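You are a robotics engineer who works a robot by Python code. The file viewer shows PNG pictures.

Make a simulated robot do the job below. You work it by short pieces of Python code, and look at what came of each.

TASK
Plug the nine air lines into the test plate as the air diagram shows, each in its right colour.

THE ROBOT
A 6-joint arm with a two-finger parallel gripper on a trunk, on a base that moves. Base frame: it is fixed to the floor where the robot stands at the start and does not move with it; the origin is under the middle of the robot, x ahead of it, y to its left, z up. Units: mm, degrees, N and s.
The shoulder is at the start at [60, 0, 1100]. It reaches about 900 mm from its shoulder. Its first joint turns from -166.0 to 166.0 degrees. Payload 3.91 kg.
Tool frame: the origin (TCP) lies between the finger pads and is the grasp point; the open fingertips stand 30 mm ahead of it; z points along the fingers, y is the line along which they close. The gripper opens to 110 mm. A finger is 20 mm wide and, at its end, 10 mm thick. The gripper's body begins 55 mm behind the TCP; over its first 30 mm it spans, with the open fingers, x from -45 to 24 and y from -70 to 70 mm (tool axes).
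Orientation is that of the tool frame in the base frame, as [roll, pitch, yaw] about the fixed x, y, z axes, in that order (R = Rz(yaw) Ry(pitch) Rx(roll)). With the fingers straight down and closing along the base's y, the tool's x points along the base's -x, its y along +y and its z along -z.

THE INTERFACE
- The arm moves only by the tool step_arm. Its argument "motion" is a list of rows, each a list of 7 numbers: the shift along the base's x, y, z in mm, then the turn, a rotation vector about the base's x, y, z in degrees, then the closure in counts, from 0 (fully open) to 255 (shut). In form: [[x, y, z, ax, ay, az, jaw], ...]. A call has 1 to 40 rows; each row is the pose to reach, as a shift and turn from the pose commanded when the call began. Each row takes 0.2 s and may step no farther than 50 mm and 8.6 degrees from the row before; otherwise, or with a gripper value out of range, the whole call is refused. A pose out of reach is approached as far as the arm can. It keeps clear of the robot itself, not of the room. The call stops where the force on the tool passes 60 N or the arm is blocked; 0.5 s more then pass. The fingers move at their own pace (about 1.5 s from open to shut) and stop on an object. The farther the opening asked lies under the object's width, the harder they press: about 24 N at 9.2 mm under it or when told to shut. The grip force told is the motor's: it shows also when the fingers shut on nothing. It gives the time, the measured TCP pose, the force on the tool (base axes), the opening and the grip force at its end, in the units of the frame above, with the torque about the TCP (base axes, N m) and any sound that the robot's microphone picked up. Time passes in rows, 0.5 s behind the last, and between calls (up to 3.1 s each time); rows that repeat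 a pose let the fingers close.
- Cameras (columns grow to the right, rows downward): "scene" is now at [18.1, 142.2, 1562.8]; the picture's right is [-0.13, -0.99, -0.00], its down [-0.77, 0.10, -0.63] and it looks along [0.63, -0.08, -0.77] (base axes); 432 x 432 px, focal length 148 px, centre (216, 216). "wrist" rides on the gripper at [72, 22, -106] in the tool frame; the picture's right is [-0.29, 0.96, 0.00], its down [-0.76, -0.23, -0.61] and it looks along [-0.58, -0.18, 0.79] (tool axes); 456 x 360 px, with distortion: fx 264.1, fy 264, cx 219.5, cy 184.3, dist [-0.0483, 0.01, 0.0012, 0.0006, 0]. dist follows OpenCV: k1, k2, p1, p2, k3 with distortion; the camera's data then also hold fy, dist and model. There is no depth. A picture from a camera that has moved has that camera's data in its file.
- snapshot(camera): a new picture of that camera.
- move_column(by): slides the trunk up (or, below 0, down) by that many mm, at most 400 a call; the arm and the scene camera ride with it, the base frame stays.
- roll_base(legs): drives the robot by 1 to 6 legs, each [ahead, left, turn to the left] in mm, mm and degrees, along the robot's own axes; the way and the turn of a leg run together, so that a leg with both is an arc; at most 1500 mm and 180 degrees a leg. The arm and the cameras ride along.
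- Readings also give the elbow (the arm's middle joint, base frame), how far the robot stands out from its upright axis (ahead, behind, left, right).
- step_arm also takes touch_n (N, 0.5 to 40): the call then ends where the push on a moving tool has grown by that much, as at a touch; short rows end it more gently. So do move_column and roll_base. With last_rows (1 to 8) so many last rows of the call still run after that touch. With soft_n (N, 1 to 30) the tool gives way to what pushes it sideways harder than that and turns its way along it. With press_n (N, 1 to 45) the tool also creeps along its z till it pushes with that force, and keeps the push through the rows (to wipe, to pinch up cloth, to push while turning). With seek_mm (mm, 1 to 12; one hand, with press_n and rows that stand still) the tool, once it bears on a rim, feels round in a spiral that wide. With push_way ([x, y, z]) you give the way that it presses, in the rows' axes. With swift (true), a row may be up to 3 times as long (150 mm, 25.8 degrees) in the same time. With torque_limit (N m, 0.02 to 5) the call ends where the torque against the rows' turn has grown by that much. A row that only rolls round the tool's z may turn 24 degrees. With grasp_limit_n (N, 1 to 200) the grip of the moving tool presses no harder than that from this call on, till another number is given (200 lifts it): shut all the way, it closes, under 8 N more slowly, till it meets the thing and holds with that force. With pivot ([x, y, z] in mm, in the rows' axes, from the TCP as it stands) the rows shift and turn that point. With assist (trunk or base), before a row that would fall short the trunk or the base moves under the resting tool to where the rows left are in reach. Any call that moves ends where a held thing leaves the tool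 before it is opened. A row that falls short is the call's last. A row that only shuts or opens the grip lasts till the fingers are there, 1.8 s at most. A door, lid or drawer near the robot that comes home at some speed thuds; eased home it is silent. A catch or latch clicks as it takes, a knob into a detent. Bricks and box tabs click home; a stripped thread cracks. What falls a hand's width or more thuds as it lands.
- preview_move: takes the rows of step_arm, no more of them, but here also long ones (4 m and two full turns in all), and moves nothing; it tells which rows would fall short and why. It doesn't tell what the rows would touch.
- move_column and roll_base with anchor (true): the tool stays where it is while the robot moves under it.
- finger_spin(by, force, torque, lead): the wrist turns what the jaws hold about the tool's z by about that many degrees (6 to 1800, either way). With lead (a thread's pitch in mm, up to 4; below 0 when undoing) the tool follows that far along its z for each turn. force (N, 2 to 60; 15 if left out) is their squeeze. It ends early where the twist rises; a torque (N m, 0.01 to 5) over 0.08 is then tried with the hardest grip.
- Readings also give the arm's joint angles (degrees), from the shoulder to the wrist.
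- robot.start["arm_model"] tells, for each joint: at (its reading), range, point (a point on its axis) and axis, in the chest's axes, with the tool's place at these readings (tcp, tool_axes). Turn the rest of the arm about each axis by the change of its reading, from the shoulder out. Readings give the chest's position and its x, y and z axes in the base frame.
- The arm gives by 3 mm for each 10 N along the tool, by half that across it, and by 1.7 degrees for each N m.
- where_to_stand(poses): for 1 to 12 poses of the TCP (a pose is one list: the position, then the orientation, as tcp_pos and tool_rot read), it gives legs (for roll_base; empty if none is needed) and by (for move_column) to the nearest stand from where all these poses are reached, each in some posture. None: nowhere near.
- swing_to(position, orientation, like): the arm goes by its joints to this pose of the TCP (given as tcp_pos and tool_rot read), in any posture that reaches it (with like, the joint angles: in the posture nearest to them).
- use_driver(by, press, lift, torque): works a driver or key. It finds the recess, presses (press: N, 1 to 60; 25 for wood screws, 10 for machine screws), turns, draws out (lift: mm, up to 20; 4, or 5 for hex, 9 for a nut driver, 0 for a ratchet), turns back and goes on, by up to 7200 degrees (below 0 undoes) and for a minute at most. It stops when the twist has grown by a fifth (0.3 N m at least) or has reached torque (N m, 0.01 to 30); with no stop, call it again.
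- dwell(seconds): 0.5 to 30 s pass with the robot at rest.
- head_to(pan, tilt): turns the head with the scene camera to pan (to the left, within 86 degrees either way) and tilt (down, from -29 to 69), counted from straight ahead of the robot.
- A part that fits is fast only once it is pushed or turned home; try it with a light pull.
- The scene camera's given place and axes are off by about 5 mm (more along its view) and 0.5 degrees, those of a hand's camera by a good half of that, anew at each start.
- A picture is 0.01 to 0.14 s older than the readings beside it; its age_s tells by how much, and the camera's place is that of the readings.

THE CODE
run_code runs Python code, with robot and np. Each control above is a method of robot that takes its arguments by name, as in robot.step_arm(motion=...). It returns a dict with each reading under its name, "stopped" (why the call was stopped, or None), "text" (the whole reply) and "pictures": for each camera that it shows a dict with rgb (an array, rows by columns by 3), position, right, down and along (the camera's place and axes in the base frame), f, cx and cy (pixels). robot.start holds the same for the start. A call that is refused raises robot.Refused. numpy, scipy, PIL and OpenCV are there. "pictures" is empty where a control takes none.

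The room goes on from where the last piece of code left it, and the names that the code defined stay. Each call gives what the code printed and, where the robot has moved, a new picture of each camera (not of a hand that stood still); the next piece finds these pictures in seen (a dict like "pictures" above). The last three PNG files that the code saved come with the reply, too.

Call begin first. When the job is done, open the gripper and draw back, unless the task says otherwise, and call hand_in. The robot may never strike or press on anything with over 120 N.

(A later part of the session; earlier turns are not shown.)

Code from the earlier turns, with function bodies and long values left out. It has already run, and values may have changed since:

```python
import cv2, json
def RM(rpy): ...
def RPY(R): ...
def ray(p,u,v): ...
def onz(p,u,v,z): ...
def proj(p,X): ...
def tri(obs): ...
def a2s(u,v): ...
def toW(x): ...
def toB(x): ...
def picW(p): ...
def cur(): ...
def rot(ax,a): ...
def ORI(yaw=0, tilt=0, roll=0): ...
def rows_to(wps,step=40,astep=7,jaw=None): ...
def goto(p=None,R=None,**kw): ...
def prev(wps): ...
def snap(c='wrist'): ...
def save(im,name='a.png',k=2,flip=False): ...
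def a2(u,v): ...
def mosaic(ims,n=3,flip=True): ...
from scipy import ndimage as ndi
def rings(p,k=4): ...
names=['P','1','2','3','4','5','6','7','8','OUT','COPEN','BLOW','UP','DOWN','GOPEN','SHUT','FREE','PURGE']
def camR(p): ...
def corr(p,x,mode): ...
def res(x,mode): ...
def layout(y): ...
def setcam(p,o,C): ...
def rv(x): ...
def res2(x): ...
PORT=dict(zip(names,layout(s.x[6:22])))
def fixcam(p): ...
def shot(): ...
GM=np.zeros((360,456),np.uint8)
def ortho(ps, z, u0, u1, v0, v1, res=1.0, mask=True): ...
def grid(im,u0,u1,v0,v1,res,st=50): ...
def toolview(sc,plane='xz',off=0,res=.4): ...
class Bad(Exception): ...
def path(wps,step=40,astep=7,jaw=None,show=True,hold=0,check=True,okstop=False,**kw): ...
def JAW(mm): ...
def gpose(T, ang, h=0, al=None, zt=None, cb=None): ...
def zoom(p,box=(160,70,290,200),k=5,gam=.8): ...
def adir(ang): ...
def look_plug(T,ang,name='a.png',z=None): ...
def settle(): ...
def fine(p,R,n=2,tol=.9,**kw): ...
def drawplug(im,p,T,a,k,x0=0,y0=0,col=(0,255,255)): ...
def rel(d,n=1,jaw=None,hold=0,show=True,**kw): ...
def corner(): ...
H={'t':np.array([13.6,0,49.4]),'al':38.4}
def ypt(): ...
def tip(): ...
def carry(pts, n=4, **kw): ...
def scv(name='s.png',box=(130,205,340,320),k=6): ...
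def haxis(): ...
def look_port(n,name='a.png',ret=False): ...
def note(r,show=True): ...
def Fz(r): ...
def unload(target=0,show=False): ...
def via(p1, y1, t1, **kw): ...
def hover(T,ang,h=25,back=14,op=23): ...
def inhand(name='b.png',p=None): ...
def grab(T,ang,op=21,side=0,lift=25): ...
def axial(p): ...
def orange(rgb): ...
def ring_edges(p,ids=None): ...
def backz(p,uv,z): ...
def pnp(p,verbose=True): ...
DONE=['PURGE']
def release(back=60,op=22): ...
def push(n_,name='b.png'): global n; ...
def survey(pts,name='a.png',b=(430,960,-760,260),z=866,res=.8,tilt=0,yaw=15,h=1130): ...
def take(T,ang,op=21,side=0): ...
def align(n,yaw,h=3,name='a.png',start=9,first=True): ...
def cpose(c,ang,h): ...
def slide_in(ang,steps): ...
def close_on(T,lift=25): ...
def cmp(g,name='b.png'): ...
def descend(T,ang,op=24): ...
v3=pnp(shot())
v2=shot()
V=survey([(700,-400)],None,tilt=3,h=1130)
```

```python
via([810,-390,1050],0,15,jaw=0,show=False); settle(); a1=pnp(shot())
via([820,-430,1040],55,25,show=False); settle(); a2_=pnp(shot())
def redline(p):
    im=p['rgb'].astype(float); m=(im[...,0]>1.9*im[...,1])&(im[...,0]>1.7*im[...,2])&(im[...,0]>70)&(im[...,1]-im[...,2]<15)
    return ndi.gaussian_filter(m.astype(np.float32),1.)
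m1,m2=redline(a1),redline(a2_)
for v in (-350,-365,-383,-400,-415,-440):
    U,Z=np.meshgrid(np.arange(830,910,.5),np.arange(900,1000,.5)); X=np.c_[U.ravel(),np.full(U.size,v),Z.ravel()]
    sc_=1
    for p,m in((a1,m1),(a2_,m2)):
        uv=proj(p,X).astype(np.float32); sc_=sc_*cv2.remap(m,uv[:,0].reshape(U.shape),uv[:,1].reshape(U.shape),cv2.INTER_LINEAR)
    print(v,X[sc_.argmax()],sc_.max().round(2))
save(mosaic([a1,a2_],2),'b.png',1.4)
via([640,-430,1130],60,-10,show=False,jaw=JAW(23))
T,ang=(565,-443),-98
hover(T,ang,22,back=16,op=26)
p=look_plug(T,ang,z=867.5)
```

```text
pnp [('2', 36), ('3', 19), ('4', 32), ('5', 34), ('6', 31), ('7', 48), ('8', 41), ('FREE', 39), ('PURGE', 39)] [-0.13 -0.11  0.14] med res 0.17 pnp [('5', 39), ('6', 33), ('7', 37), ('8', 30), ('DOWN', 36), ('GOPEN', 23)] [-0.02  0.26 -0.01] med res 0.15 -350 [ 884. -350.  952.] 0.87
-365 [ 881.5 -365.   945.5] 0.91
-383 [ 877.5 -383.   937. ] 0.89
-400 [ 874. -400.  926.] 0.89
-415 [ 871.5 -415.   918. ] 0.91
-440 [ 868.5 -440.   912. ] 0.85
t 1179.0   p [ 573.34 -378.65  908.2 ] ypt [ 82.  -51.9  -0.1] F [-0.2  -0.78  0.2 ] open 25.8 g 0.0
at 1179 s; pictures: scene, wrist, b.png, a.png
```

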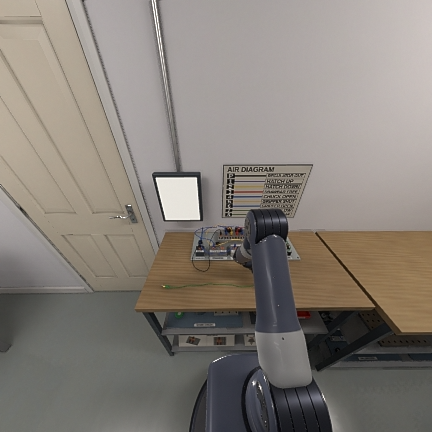

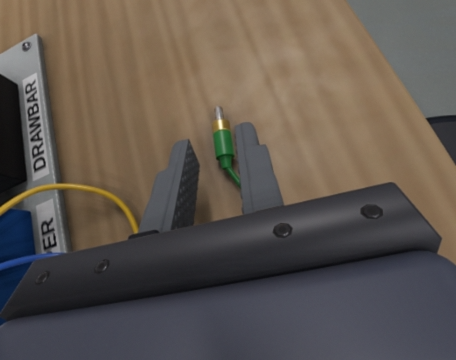

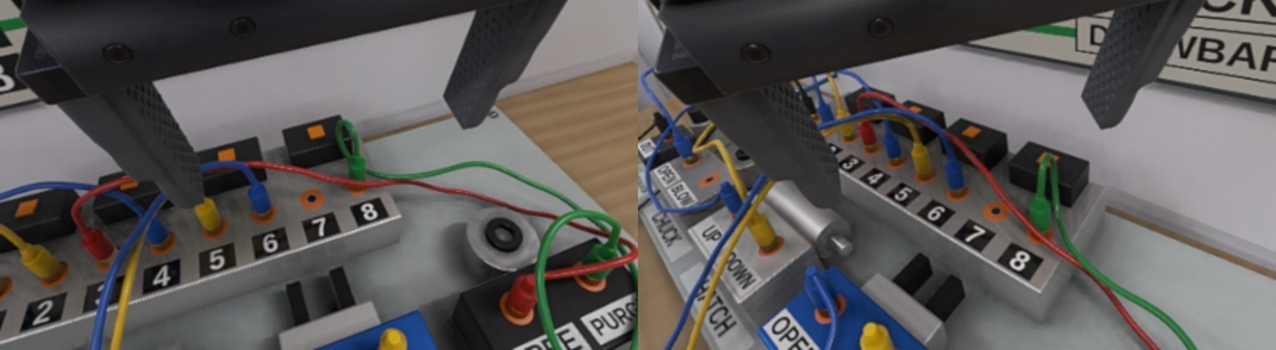

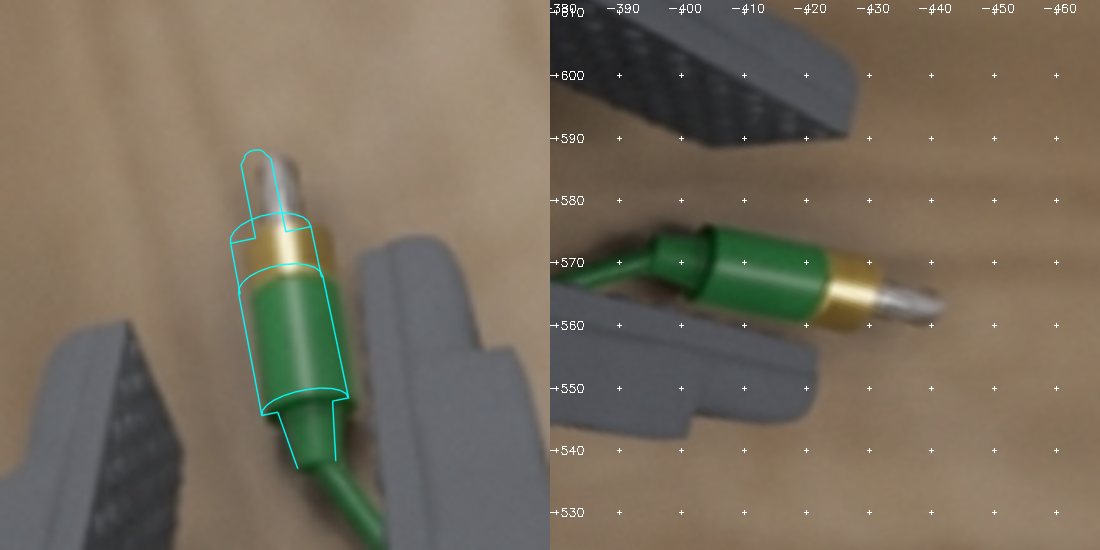

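```python
g=take((562.8,-442),-100.5,22)
H['t'][1]=.2
r=carry([([560,-690,915],88,-52)],step=15)
r=carry([([570,-610,1080],85,-40),([670,-470,1170],60,5),([790,-400,1110],20,38)],step=20)
r=carry([([835,-385,990],5,38)],step=15); v2=shot()
r=carry([([848,-383,918],5,38)],step=10,touch_n=4); v3=shot()
save(mosaic([v2,v3],2),'c.png',1.4)
r=carry([(PORT['7']+[0,0,7],5,38)],step=5,touch_n=4)
e=align('7',5,first=False)
```

```text
t 1181.0   p [ 571.55 -393.36  899.8 ] ypt [ 79.7 -52.2   0.1] F [ 0.51 -0.44 -0.3 ] open 21.9 g 0.1
touch True corner [ 568.76 -410.61  860.6 ]
t 1185.6   p [ 573.27 -393.9   886.8 ] ypt [ 79.4 -51.6  -0.3] F [ 0.58 -0.15 -0.2 ] open 11.8 g 23.7
H {'t': array([15.01,  0.2 , 50.61]), 'al': np.float64(38.39452857047592)}
t 1187.0   p [ 571.86 -393.34  912.2 ] ypt [ 79.4 -51.5  -0.2] F [-0.08 -1.12 -0.2 ] open 11.8 g 24.0
collar edge at 21.8
{'t': array([14.52,  0.4 , 49.98]), 'al': 38.39452857047592}
t 1191.5   p [ 564.8  -641.69  933.6 ] ypt [ 87.3 -52.   -0.4] F [-0.15 -0.58  0.7 ] open 11.8 g 24.0
t 1197.7   p [ 769.09 -405.84 1159.1 ] ypt [19.8 37.7  0.2] F [-0.39 -0.73  0.1 ] open 11.8 g 23.8
t 1200.6   p [ 817.17 -387.24 1037.1 ] ypt [ 5.6 38.1 -0.4] F [-0.07  0.12 -0.2 ] open 11.8 g 24.3
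t 1203.9   p [ 827.73 -385.91  966.6 ] ypt [ 4.8 38.  -0.1] F [-0.17 -0.27  1.1 ] open 11.8 g 23.9
t 1205.6   p [ 859.12 -385.03  959.  ] ypt [ 5.3 37.8  0. ] F [-0.19  0.05 -0.7 ] open 11.8 g 23.6
pnp [('3', 25), ('4', 46), ('5', 38), ('6', 48), ('7', 46), ('8', 27)] [-0.03  0.64 -0.25] med res 0.21 tip-port [ 0.53 -0.39  7.37] axis [-0.01  0.   -1.  ]
pnp [('3', 24), ('4', 45), ('5', 38), ('6', 48), ('7', 48), ('8', 27)] [0.42 0.1  0.35] med res 0.23 tip-port [-0.17 -0.82  2.69] axis [-0.01  0.   -1.  ]
pnp [('3', 24), ('4', 47), ('5', 39), ('6', 48), ('7', 48), ('8', 27)] [0.64 0.07 0.18] med res 0.22 tip-port [-0.26 -0.13  3.78] axis [-0.01  0.   -1.  ]
at 1209 s; pictures: scene, wrist, c.png, a.png
```

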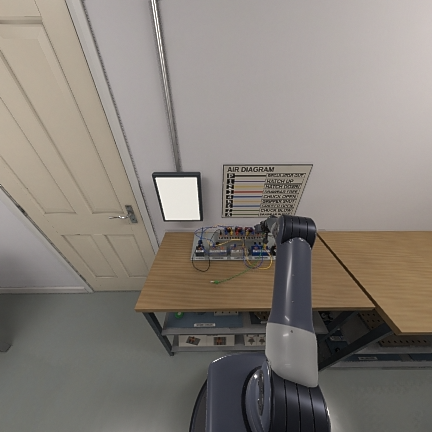

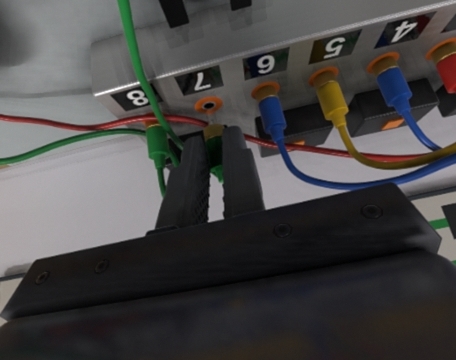

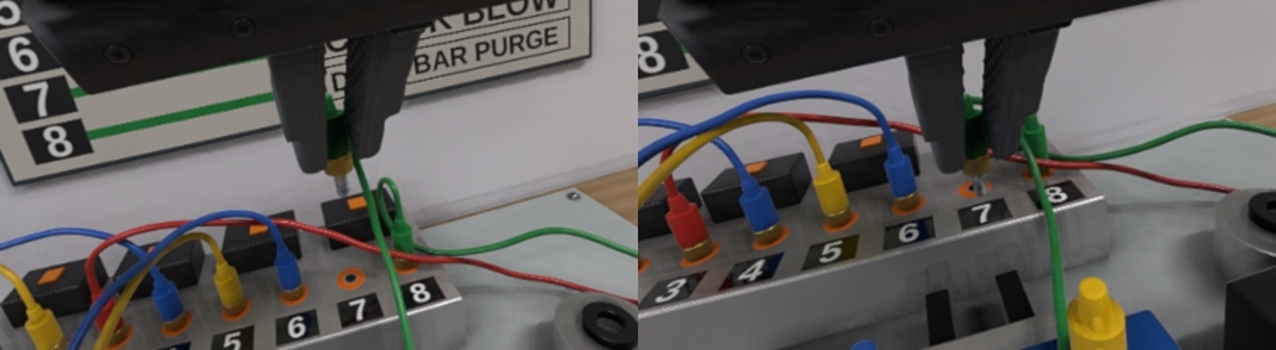

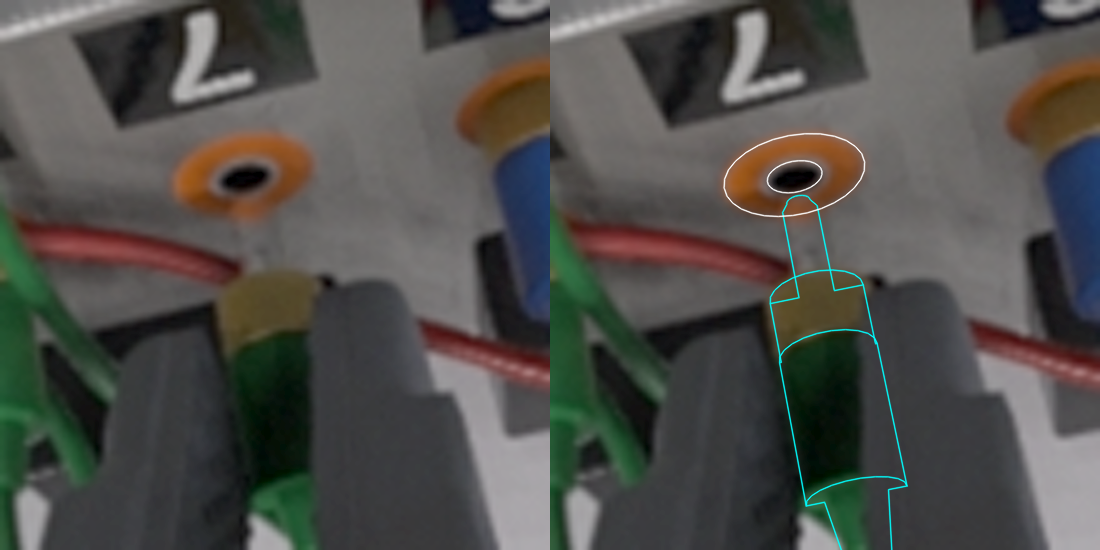

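```python
rel([0,0,-1.5],1,hold=1,show=False,touch_n=3)
r=rel([14,0,0],5,hold=2,touch_n=3); v2=shot()
rel([-14,0,1.5],4,hold=1,show=False,touch_n=4)
e=align('7',5,first=False)
save(np.hstack([zoom(v2,(130,70,290,180),4,.7),zoom(shot(),(130,70,290,180),4,.7)]),'c.png',1)
```

```text
t 1211.5   p [ 874.88 -384.72  955.2 ] ypt [ 5.3 38.  -0. ] F [ 0.   0.  -0.5] open 11.8 g 23.8
pnp [('3', 24), ('4', 47), ('5', 37), ('6', 48), ('7', 43), ('8', 27)] [-0.32 -0.26  0.03] med res 0.25 tip-port [0.09 0.62 3.6 ] axis [-0.01  0.   -1.  ]
at 1213 s; pictures: scene, wrist, a.png, c.png
```

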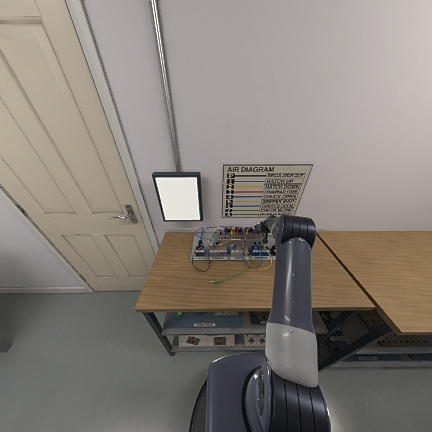

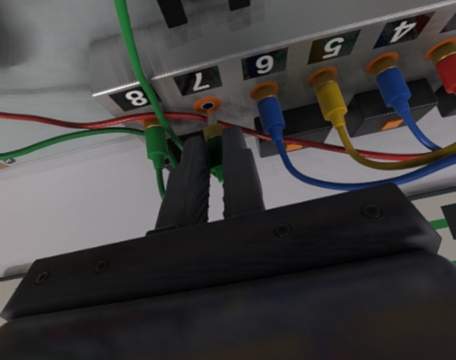

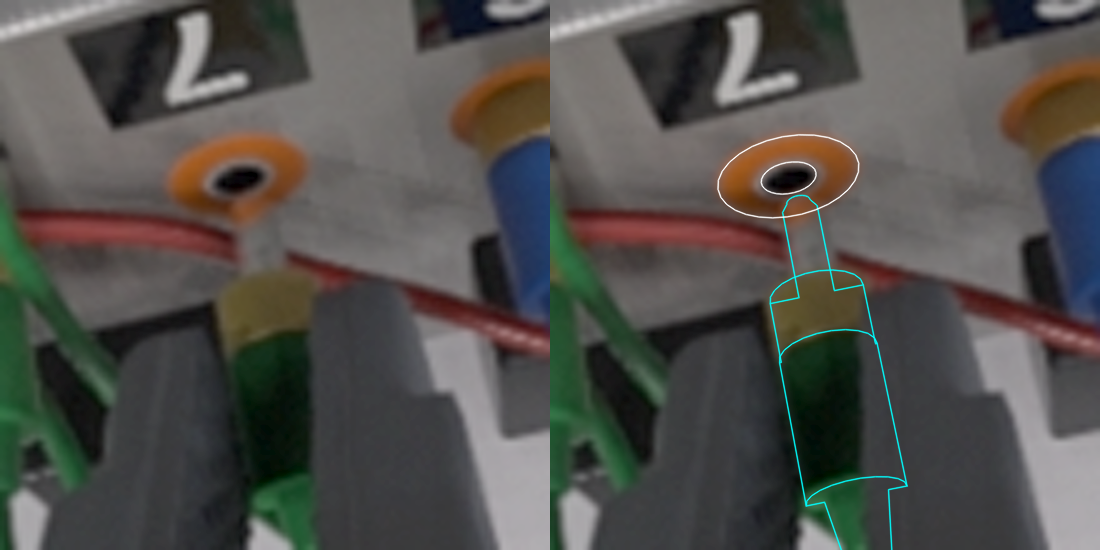

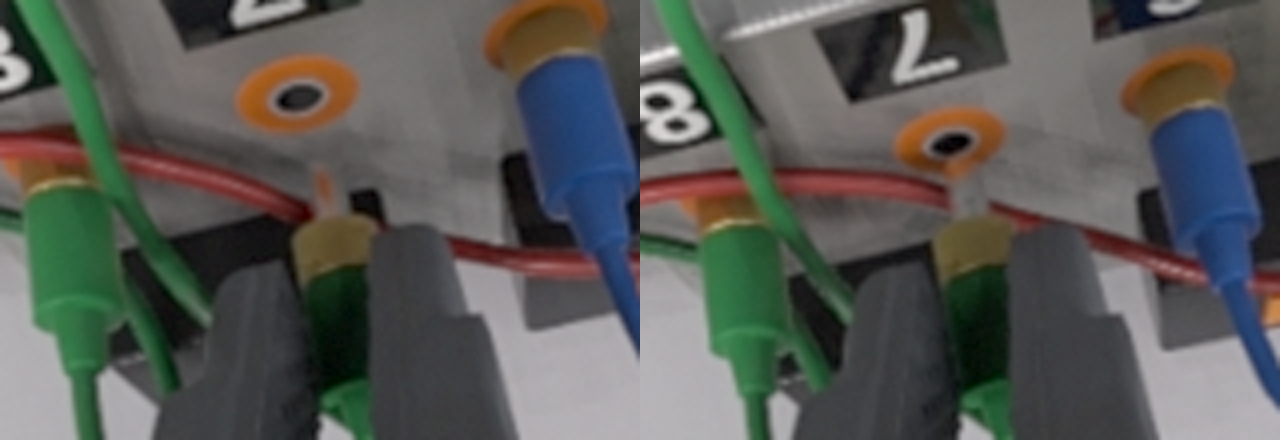

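```python
P_=PORT['7']
r=carry([(P_+[-6,0,4],5,38),(P_+[-6,0,24],5,38),(P_+[14,0,24],5,38),(P_+[14,0,2.5],5,38)],step=6,touch_n=3); v1=shot()
r=carry([(P_+[-55,0,2.5],5,38)],step=5,touch_n=3,okstop=True); v2=shot()
r=carry([(P_+[-45,0,3],5,38),(P_+[-20,0,25],5,38)],step=6,touch_n=3); v3=shot()
save(np.hstack([zoom(v,(90,0,330,200),2,.7) for v in (v1,v2,v3)]),'c.png',1)
```

```text
t 1216.5   p [ 873.01 -385.17  955.6 ] ypt [ 4.9 37.8 -0.1] F [0.  0.  0.1] open 11.8 g 23.8
t 1219.7   p [ 805.54 -384.69  954.9 ] ypt [ 4.9 37.8 -0.1] F [ 0.8 -0.1 -0.5] open 11.8 g 24.3
t 1221.8   p [ 839.49 -385.5   978.7 ] ypt [ 5.  38.3  0.6] F [ 0.48 -0.54 -0.3 ] open 11.8 g 24.2
at 1222 s; pictures: scene, wrist, c.png
```

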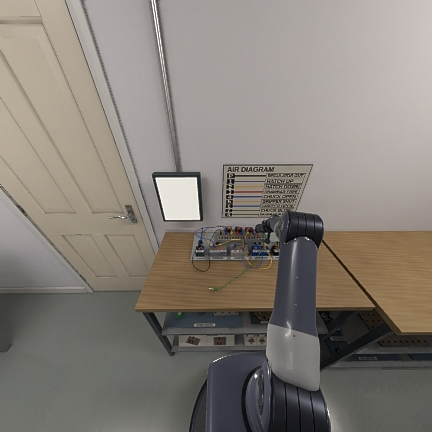

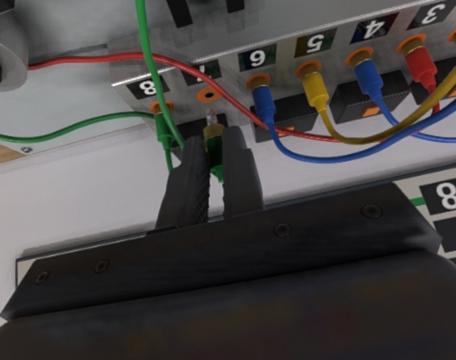

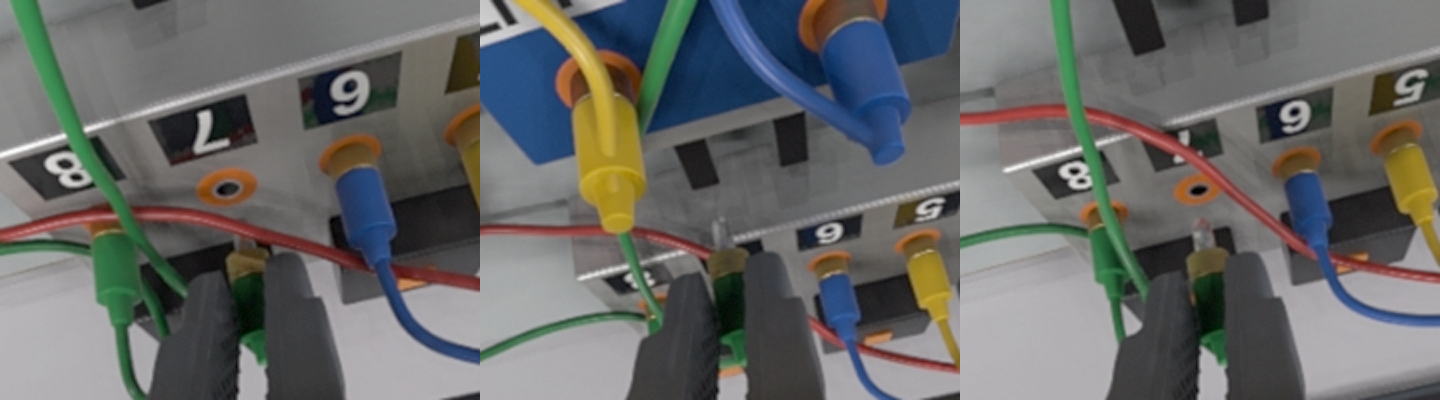

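```python
r=carry([(P_+[3,-2,25],5,38),(P_+[2,-1,6],5,38)],step=6,touch_n=3)
e=align('7',5,first=False)
```

```text
t 1224.0   p [ 862.43 -386.6   958.4 ] ypt [ 4.9 38.3  0. ] F [ 0.02 -0.32 -0.6 ] open 11.8 g 24.0
pnp [('3', 23), ('4', 46), ('5', 39), ('6', 48), ('7', 39), ('8', 28)] [-0.06  0.33 -0.13] med res 0.2 tip-port [ 2.38 -1.48  5.26] axis [-0.  0. -1.]
pnp [('3', 24), ('4', 45), ('5', 37), ('6', 48), ('7', 42), ('8', 28)] [ 0.3  -0.52 -0.02] med res 0.2 tip-port [-0.15 -0.29  3.01] axis [-0. -0. -1.]
at 1226 s; pictures: scene, wrist, a.png
```

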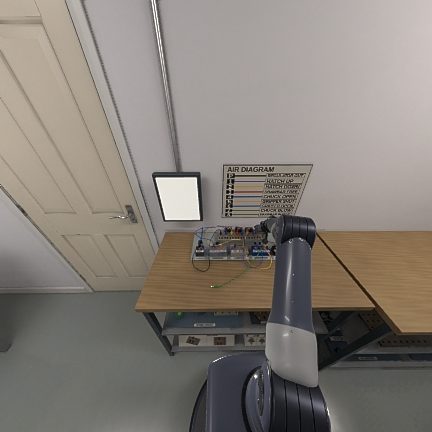

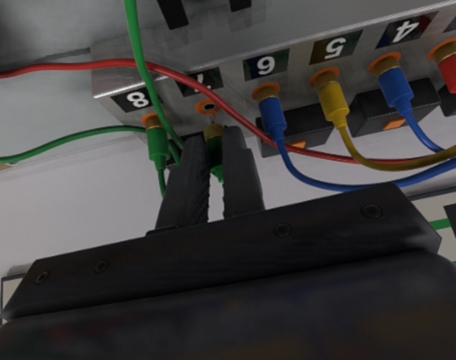

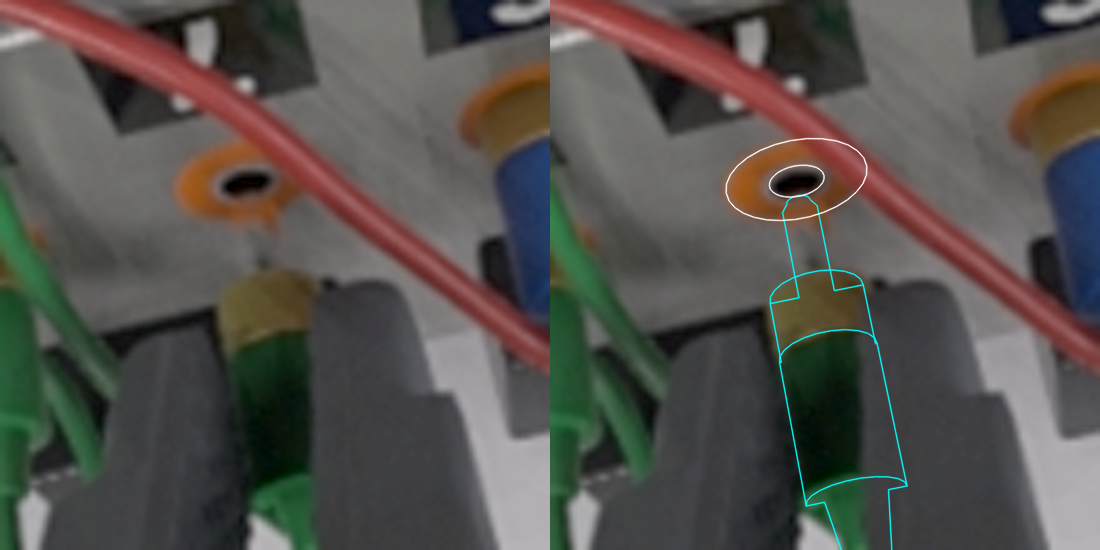

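```python
H['t'][1]=0.05
push('7','b.png')
release(back=90,op=19)
r=rel([-20,0,90],5,touch_n=4)
via([640,-260,1170],0,0,show=False)
V=survey([(620,-150)],None,tilt=0,h=1150); b=(480,940,-450,100)
save(grid(ortho(V,867,*b,.6),*b,.6),'a.png',1)
```

```text
pnp [('3', 24), ('4', 45), ('5', 38), ('6', 48), ('7', 42), ('8', 29)] [ 0.28 -0.51  0.01] med res 0.22 tip-port [-0.16 -0.43  3.04] axis [-0. -0. -1.]
   >> heard: snap
-1.1:-0(-0,-0) 0.1:0(0,0) 3.4:1(-0,1) 3.8:2(-0,1) 3.7:5(-0,0) 6.4:4(-0,2) 6.7:6(-0,1) 7.8:7(-1,1) 8.2:9(-1,1) 7.7:11(-1,1) 8.6:13(-1,1) 10.3:11(-1,0) 12.7:12(-2,1) 12.7:14(-2,-0) SNAP
pnp [('3', 18), ('4', 39), ('5', 39), ('6', 45), ('7', 45), ('8', 20)] [-0.07  0.3   0.42] med res 0.27 tip-port [  0.09  -0.46 -13.1 ] axis [ 0.01 -0.   -1.  ]
pull -3.2 depth 12.7
t 1247.5   p [ 801.52 -388.31 1008.6 ] ypt [ 4.9 38.1 -0.5] F [-0.14  0.66 -0.1 ] open 18.7 g 0.1
t 1251.7   p [ 782.24 -387.83 1100.3 ] ypt [ 4.9 38.1 -0.5] F [-0.07 -0.29 -0.2 ] open 18.7 g 0.2
at 1256 s; pictures: scene, wrist, b.png, a.png
```

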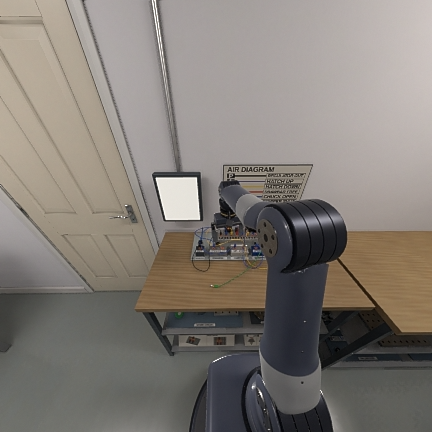

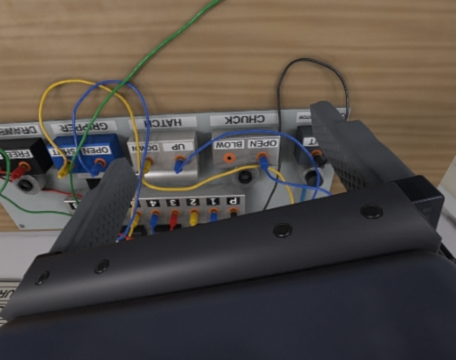

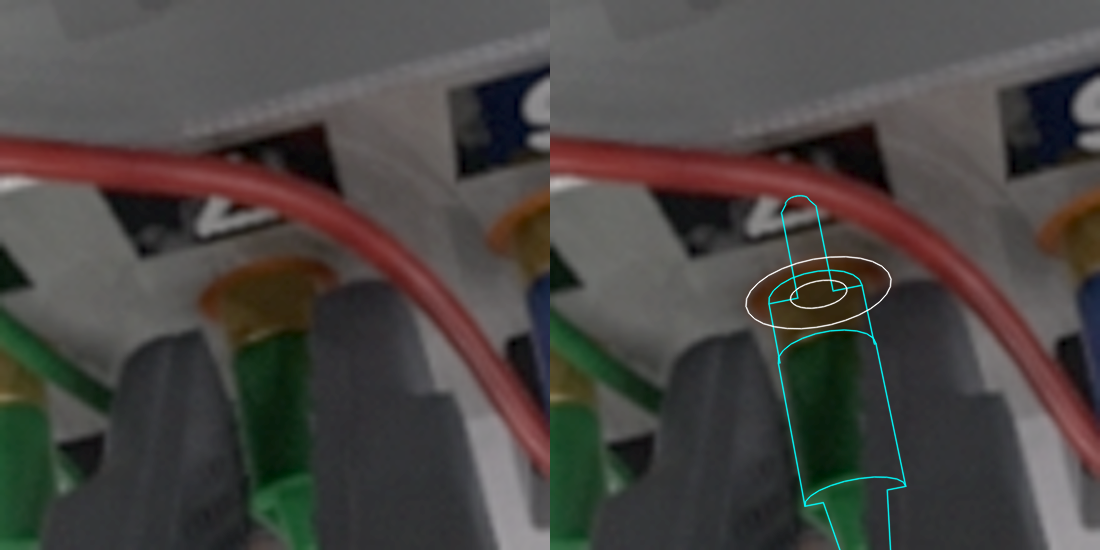

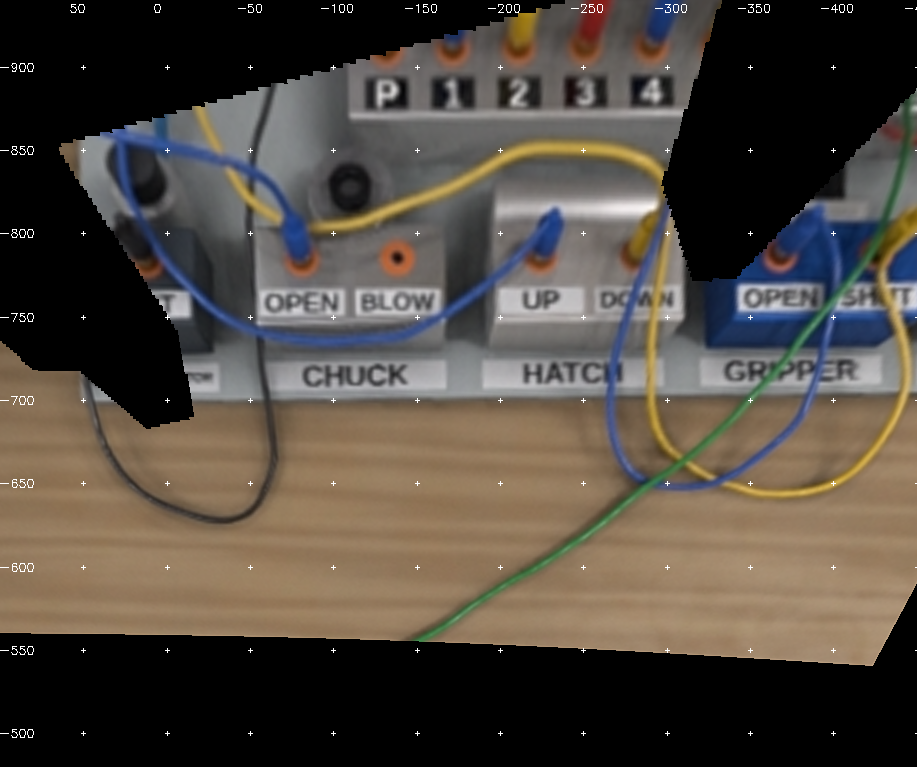

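```python
via([540,-220,1100],-70,-35,show=False,jaw=JAW(30))
T,ang=(535,-75),105
hover(T,ang,35,back=35,op=40)
p=look_plug(T,ang,z=867.5)
```

```text
t 1262.3   p [ 557.05 -155.1   923.5 ] ypt [-75.  -51.5   0.2] F [0.78 0.63 0.1 ] open 39.7 g 0.0
at 1262 s; pictures: scene, wrist, a.png
```

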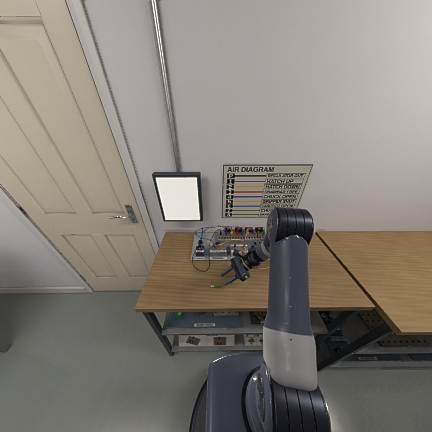

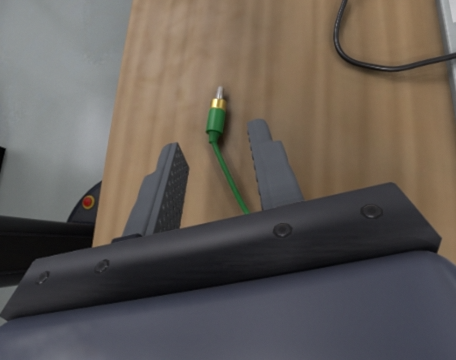

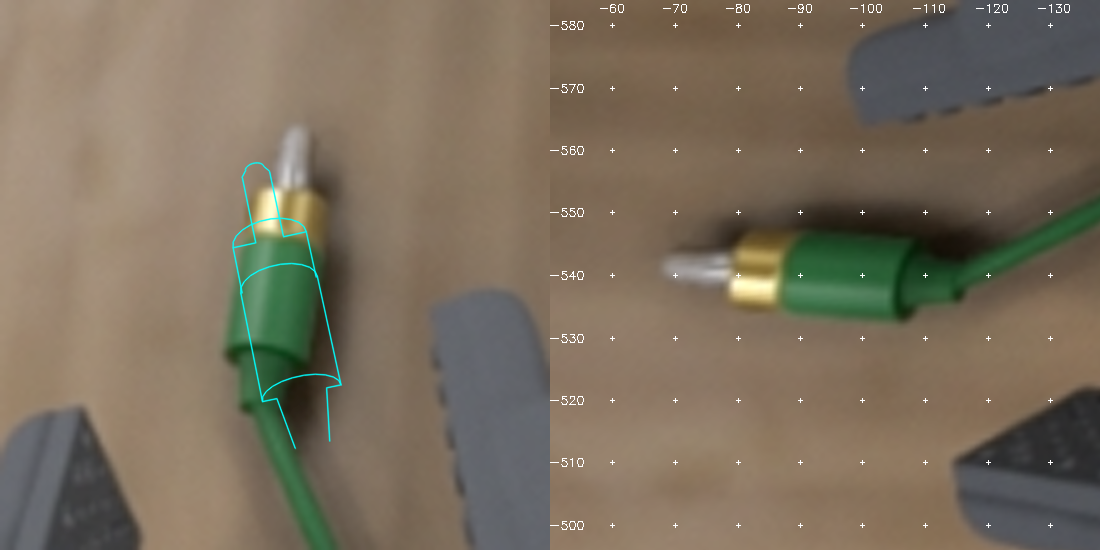

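```python
g=take((541.3,-68),87,24)
r=carry([([560,-95,980],-90,-40),([660,-220,1150],-55,10),([770,-260,1230],-30,38),([780,-150,1130],-25,38)],step=20); v2=shot()
r=carry([([742,-137,985],-22,38)],step=15); v3=shot()
save(mosaic([v2,v3],2),'c.png',1.4)
```

```text
t 1264.2   p [ 540.62 -115.92  899.5 ] ypt [-92.5 -51.6   0. ] F [-0.32 -0.02  0.8 ] open 24.0 g 0.0
touch True corner [540.08 -99.56 860.23]
t 1268.9   p [ 540.59 -117.26  885.9 ] ypt [-92.6 -51.6  -0.1] F [-0.36  0.61 -0.6 ] open 11.7 g 24.5
H {'t': array([15.01,  0.2 , 50.65]), 'al': np.float64(38.36622913733546)}
t 1270.3   p [ 540.13 -116.21  911.9 ] ypt [-92.6 -51.6  -0.1] F [0.07 0.29 0.8 ] open 11.7 g 24.1
collar edge at 22.2
{'t': array([14.27,  0.4 , 49.7 ]), 'al': 38.36622913733546}
t 1278.2   p [ 761.52 -142.82 1177.6 ] ypt [-24.9  37.9   0.1] F [-0.17 -0.68 -0.5 ] open 11.7 g 24.1
t 1280.6   p [ 722.27 -127.97 1033.5 ] ypt [-22.1  37.9  -0.3] F [ 0.46  0.19 -1.1 ] open 11.7 g 24.2
at 1281 s; pictures: scene, wrist, c.png
```

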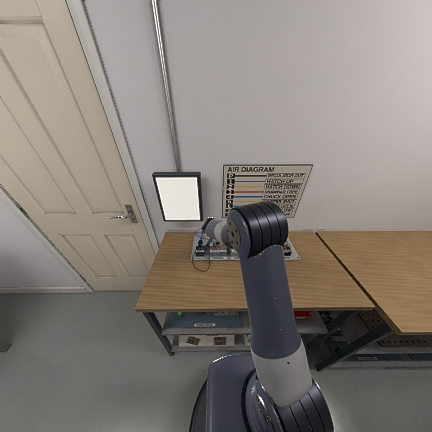

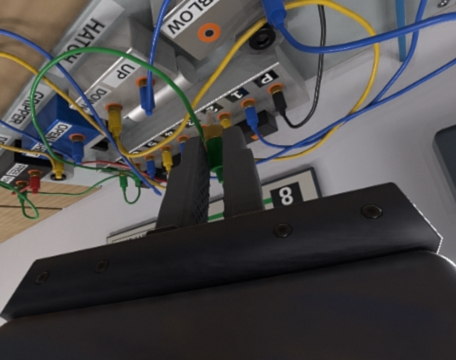

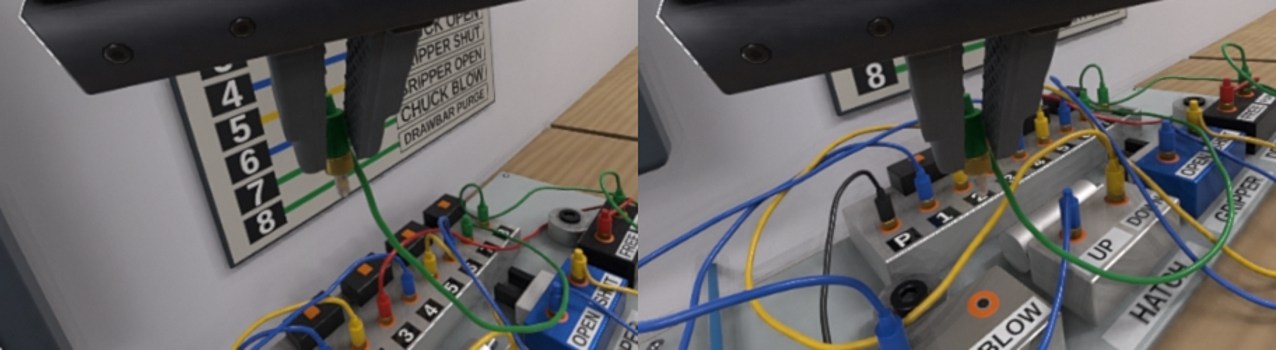

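```python
r=carry([([752,-137,935],-22,38),([754,-137,914],-22,38),(PORT['BLOW']+[0,0,8],-22,38)],step=8,touch_n=4)
e=align('BLOW',-22,first=False)
```

```text
t 1284.5   p [ 746.19 -132.93  961.4 ] ypt [-22.1  38.2   0.4] F [ 0.34  0.94 -0.5 ] open 11.7 g 24.1
pnp [('P', 39), ('1', 21), ('COPEN', 41), ('BLOW', 48), ('UP', 24), ('DOWN', 37), ('GOPEN', 33)] [ 0.31 -0.5  -0.73] med res 0.24 tip-port [ 2.28 -2.5   8.89] axis [ 0.    0.01 -1.  ]
pnp [('P', 40), ('1', 17), ('COPEN', 45), ('BLOW', 48), ('UP', 28), ('DOWN', 38), ('GOPEN', 30)] [-0.27 -0.33 -0.81] med res 0.27 tip-port [0.19 0.01 2.7 ] axis [-0.    0.01 -1.  ]
at 1287 s; pictures: scene, wrist, a.png
```

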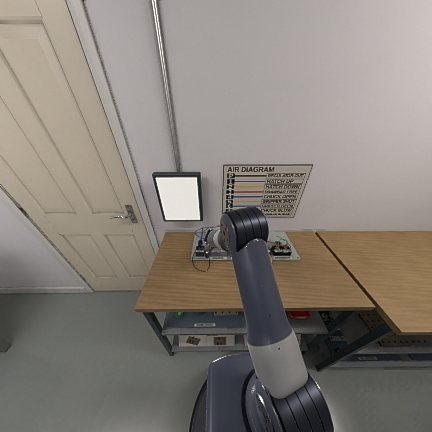

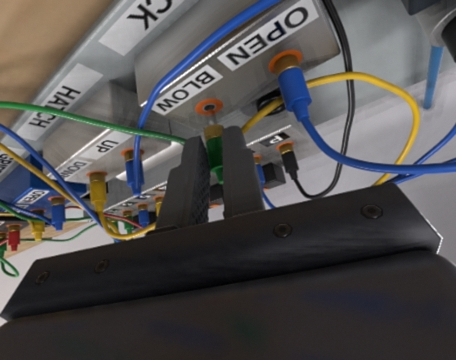

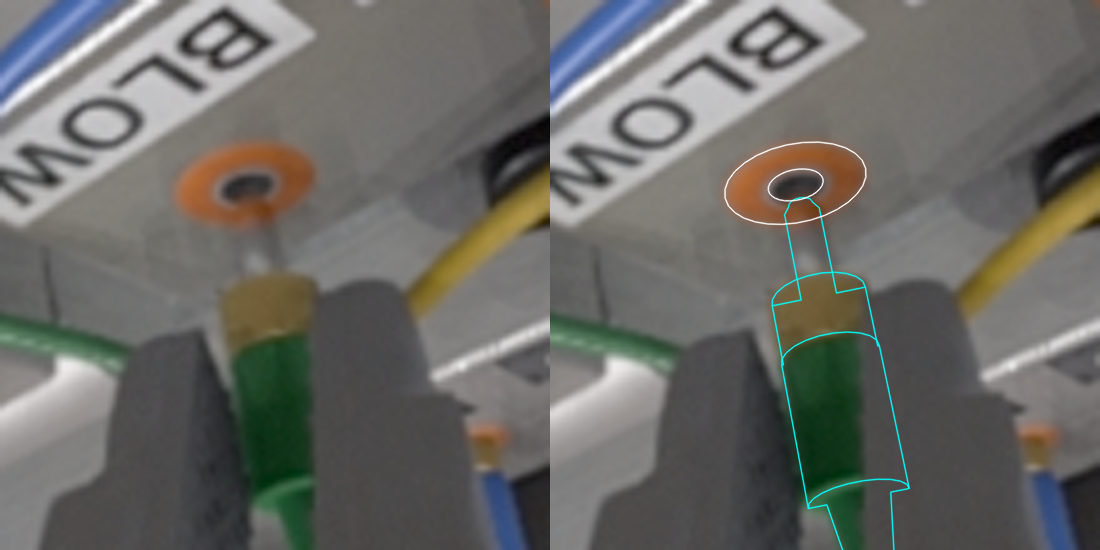

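```python
push('BLOW','a.png')
release(back=90,op=20)
r=rel([-30,0,70],4,touch_n=4)
via([660,-130,1150],15,10,show=False)
V=survey([(720,-110),(720,-390)],None,tilt=3,h=1150); save(V[0]['rgb'][:250],'b.png',2.4,True); save(V[1]['rgb'][:250],'c.png',2.4,True); print(DONE)
```

```text
pnp [('P', 39), ('1', 17), ('COPEN', 46), ('BLOW', 48), ('UP', 28), ('DOWN', 38), ('GOPEN', 31)] [-0.3  -0.32 -0.79] med res 0.27 tip-port [0.17 0.02 2.73] axis [-0.    0.01 -1.  ]
   >> heard: snap
0.1:0(-0,0) 2.8:-0(0,1) 3.7:1(0,-1) 4.6:3(0,-2) 4.9:4(-0,-0) 5.9:4(0,-1) 6.1:5(2,-1) 8.2:8(-1,-0) 8.9:10(-1,-1) 9.4:12(-1,-1) 12.7:10(-2,-1) 12.7:10(-1,-1) 12.7:13(-1,-1) SNAP
pnp [('P', 39), ('1', 16), ('COPEN', 48), ('BLOW', 36), ('UP', 26), ('DOWN', 38), ('GOPEN', 16)] [-0.15  0.48 -0.66] med res 0.26 tip-port [  0.39   0.01 -13.02] axis [ 0.01  0.   -1.  ]
pull -3.0 depth 12.7
t 1306.3   p [ 691.09 -110.21 1007.9 ] ypt [-22.   38.4   0.5] F [ 0.95  0.07 -0.6 ] open 20.8 g 0.0
t 1309.7   p [ 660.21 -110.7  1078.4 ] ypt [-22.2  38.3   0.5] F [ 0.07 -0.95 -0.3 ] open 20.8 g 0.0
['PURGE', '8', 'P', 'OUT', '1', 'UP', '2', 'DOWN', '4', 'COPEN', '5', 'SHUT', '6', 'GOPEN', '3', 'FREE', '7', 'BLOW']
at 1317 s; pictures: scene, wrist, a.png, b.png, c.png
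```

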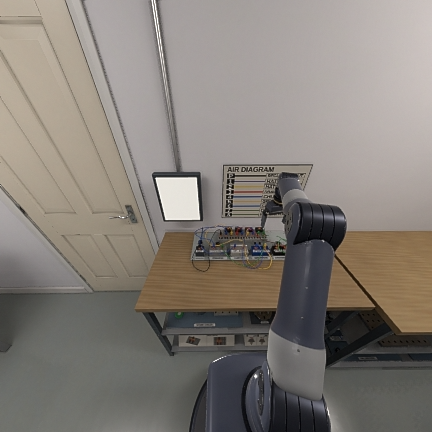

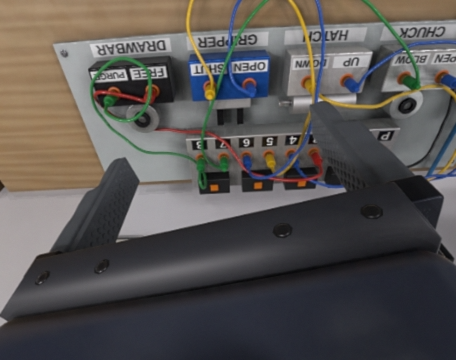

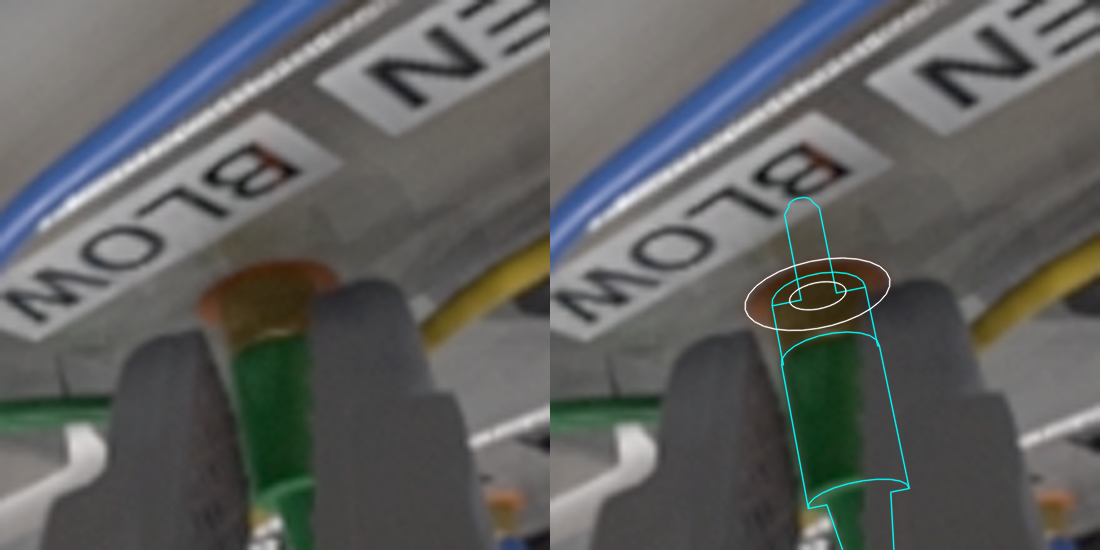

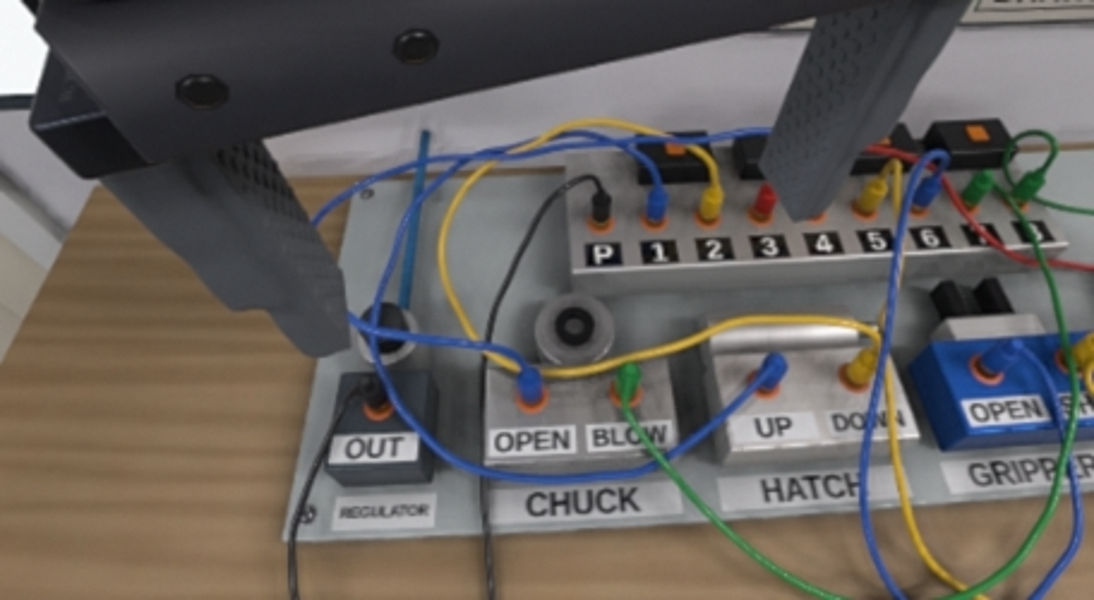

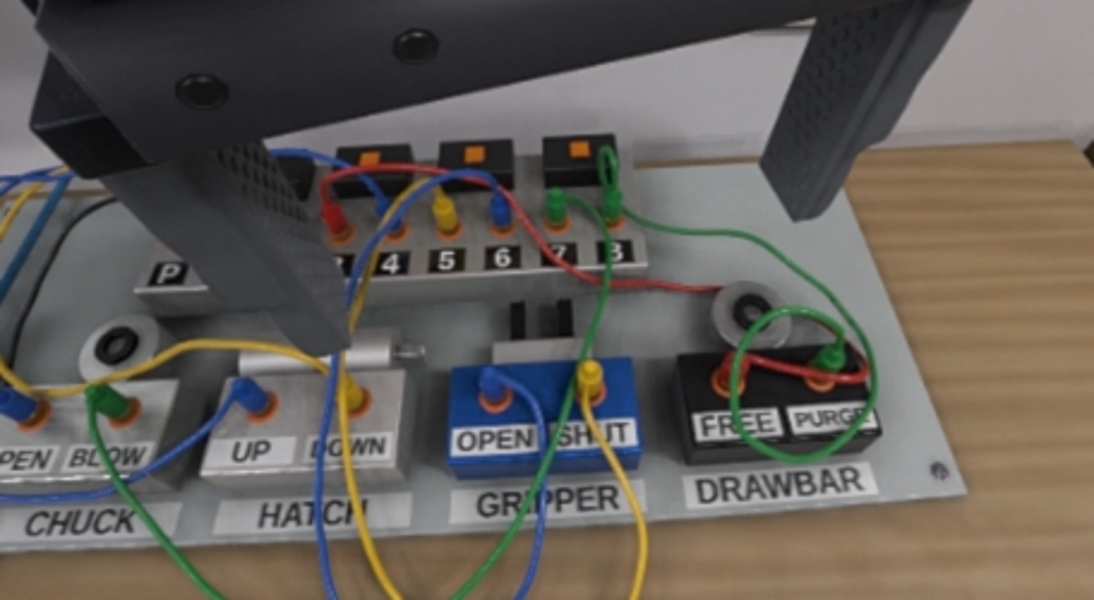

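```python
FV=[]
for pos,y,t in [((740,-500,1050),0,32),((740,-370,1050),0,32),((740,-240,1050),0,32),((740,-90,1050),0,32),((800,-180,1050),-10,32),((800,-280,1050),-15,32),((800,-400,1050),10,32)]:
    via(pos,y,t,jaw=0,show=False,step=25); settle(); FV.append(pnp(shot(),False))
tiles=[]
for nme in names:
    best=None
    for p in FV:
        uv=proj(p,[PORT[nme],PORT[nme]+[0,0,35]]); c=uv.mean(0)
        if uv.min()<12 or uv[:,0].max()>440 or uv[:,1].max()>300 or GM[uv[:,1].astype(int),uv[:,0].astype(int)].any(): continue
        d=np.linalg.norm(PORT[nme]-p['position'])
        if best is None or d<best[0]: best=(d,p,c)
    if best is None: tiles.append(np.zeros((300,150,3),np.uint8)); print('no view',nme); continue
    d,p,c=best; x0=int(np.clip(c[0]-15,0,426)); y0=int(max(0,c[1]-32)); box=(x0,y0,x0+30,y0+60)
    im=zoom(p,box,5,.7)
    nn=np.cross([0,0,1],PORT[nme]-p['position']); nn/=np.linalg.norm(nn); m=np.cross([0,0,1],nn); m*=-np.sign(m@(PORT[nme]-p['position']))
    for h in (0,8,26.5):
        for tt in (np.linspace(0,.6,4),np.linspace(np.pi-.6,np.pi,4)):
            q=proj(p,[PORT[nme]+[0,0,h]+6.4*(np.cos(t)*nn+np.sin(t)*m) for t in tt])
            cv2.polylines(im,[np.round(((q-box[:2]+.5)*5-.5)*8).astype(np.int32)],False,(255,255,255),1,cv2.LINE_AA,3)
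    im=np.ascontiguousarray(im[::-1,::-1]); cv2.putText(im,nme,(3,18),0,.6,(0,255,255),2); tiles.append(im)
save(np.vstack([np.hstack(tiles[:9]),np.hstack(tiles[9:])]),'a.png',1)
```

```text
no view OUT
at 1334 s; pictures: scene, wrist, a.png
```

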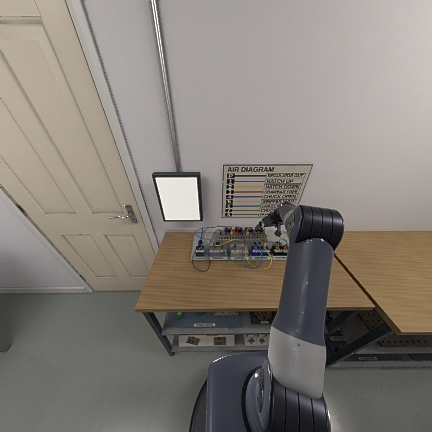

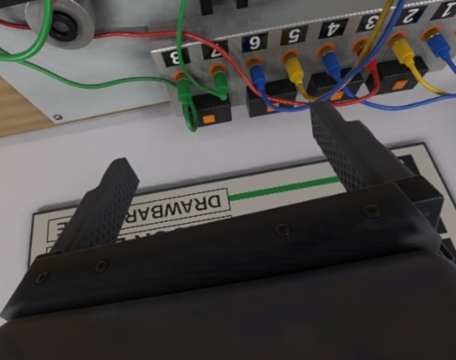

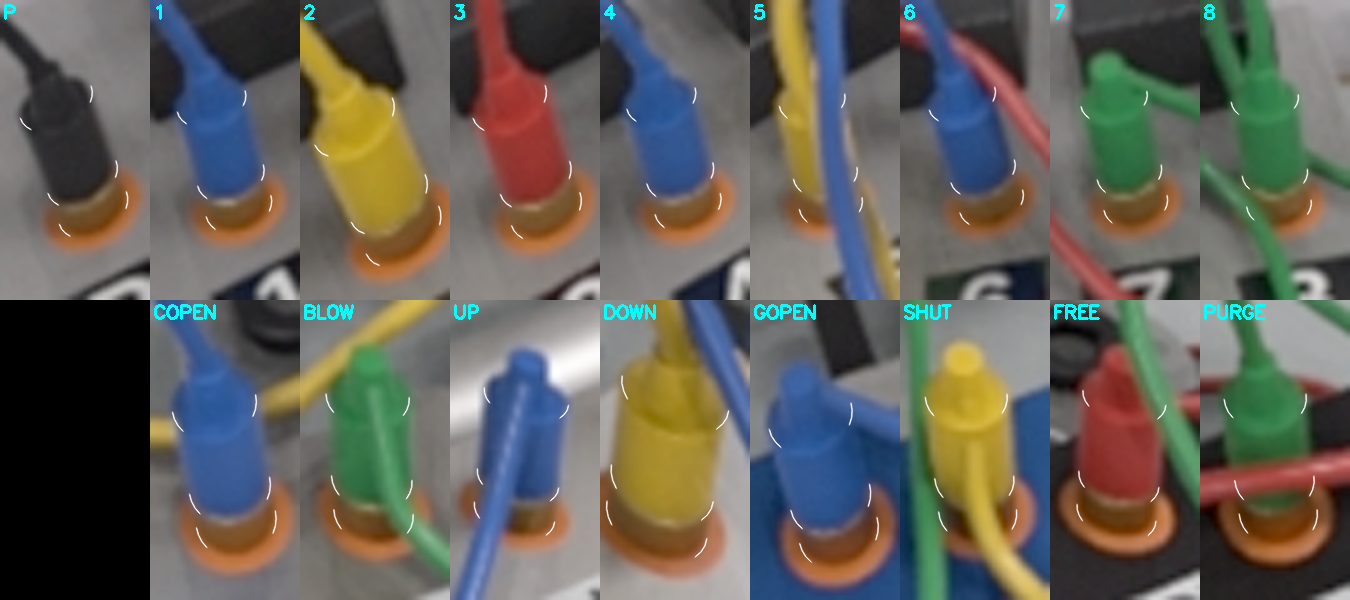

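```python
via([720,-200,1090],0,32,show=False); via([725,-10,1050],0,32,show=False); settle(); p=pnp(shot())
c=proj(p,PORT['OUT']+[0,0,15])[0].astype(int); box=(c[0]-35,max(0,c[1]-40),c[0]+35,max(0,c[1]-40)+80); im=zoom(p,box,6,.6)
drawplug(im,p,PORT['OUT']+[0,0,-13],np.array([0,0,-1.]),6,*box[:2]); save(im,'a.png',1,True)
via([600,-100,1180],0,10,show=False)
r=via([420,-560,1200],0,0,jaw=0)
r=note(robot.dwell(seconds=3))
sc=scv(box=(170,205,320,290),k=8)
```

```text
pnp [('OUT', 35), ('COPEN', 33), ('BLOW', 34)] [-0.15 -0.33  0.55] med res 0.19 t 1344.2   p [ 421.89 -559.03 1199.3 ] ypt [-0.2  0.2  0. ] F [ 0.46  0.6  -0.2 ] open 109.5 g 0.0
t 1347.2   p [ 421.99 -559.05 1199.3 ] ypt [-0.2  0.3  0. ] F [-0.29  0.07  0.  ] open 109.5 g 0.2
at 1347 s; pictures: scene, wrist, a.png, s.png
```

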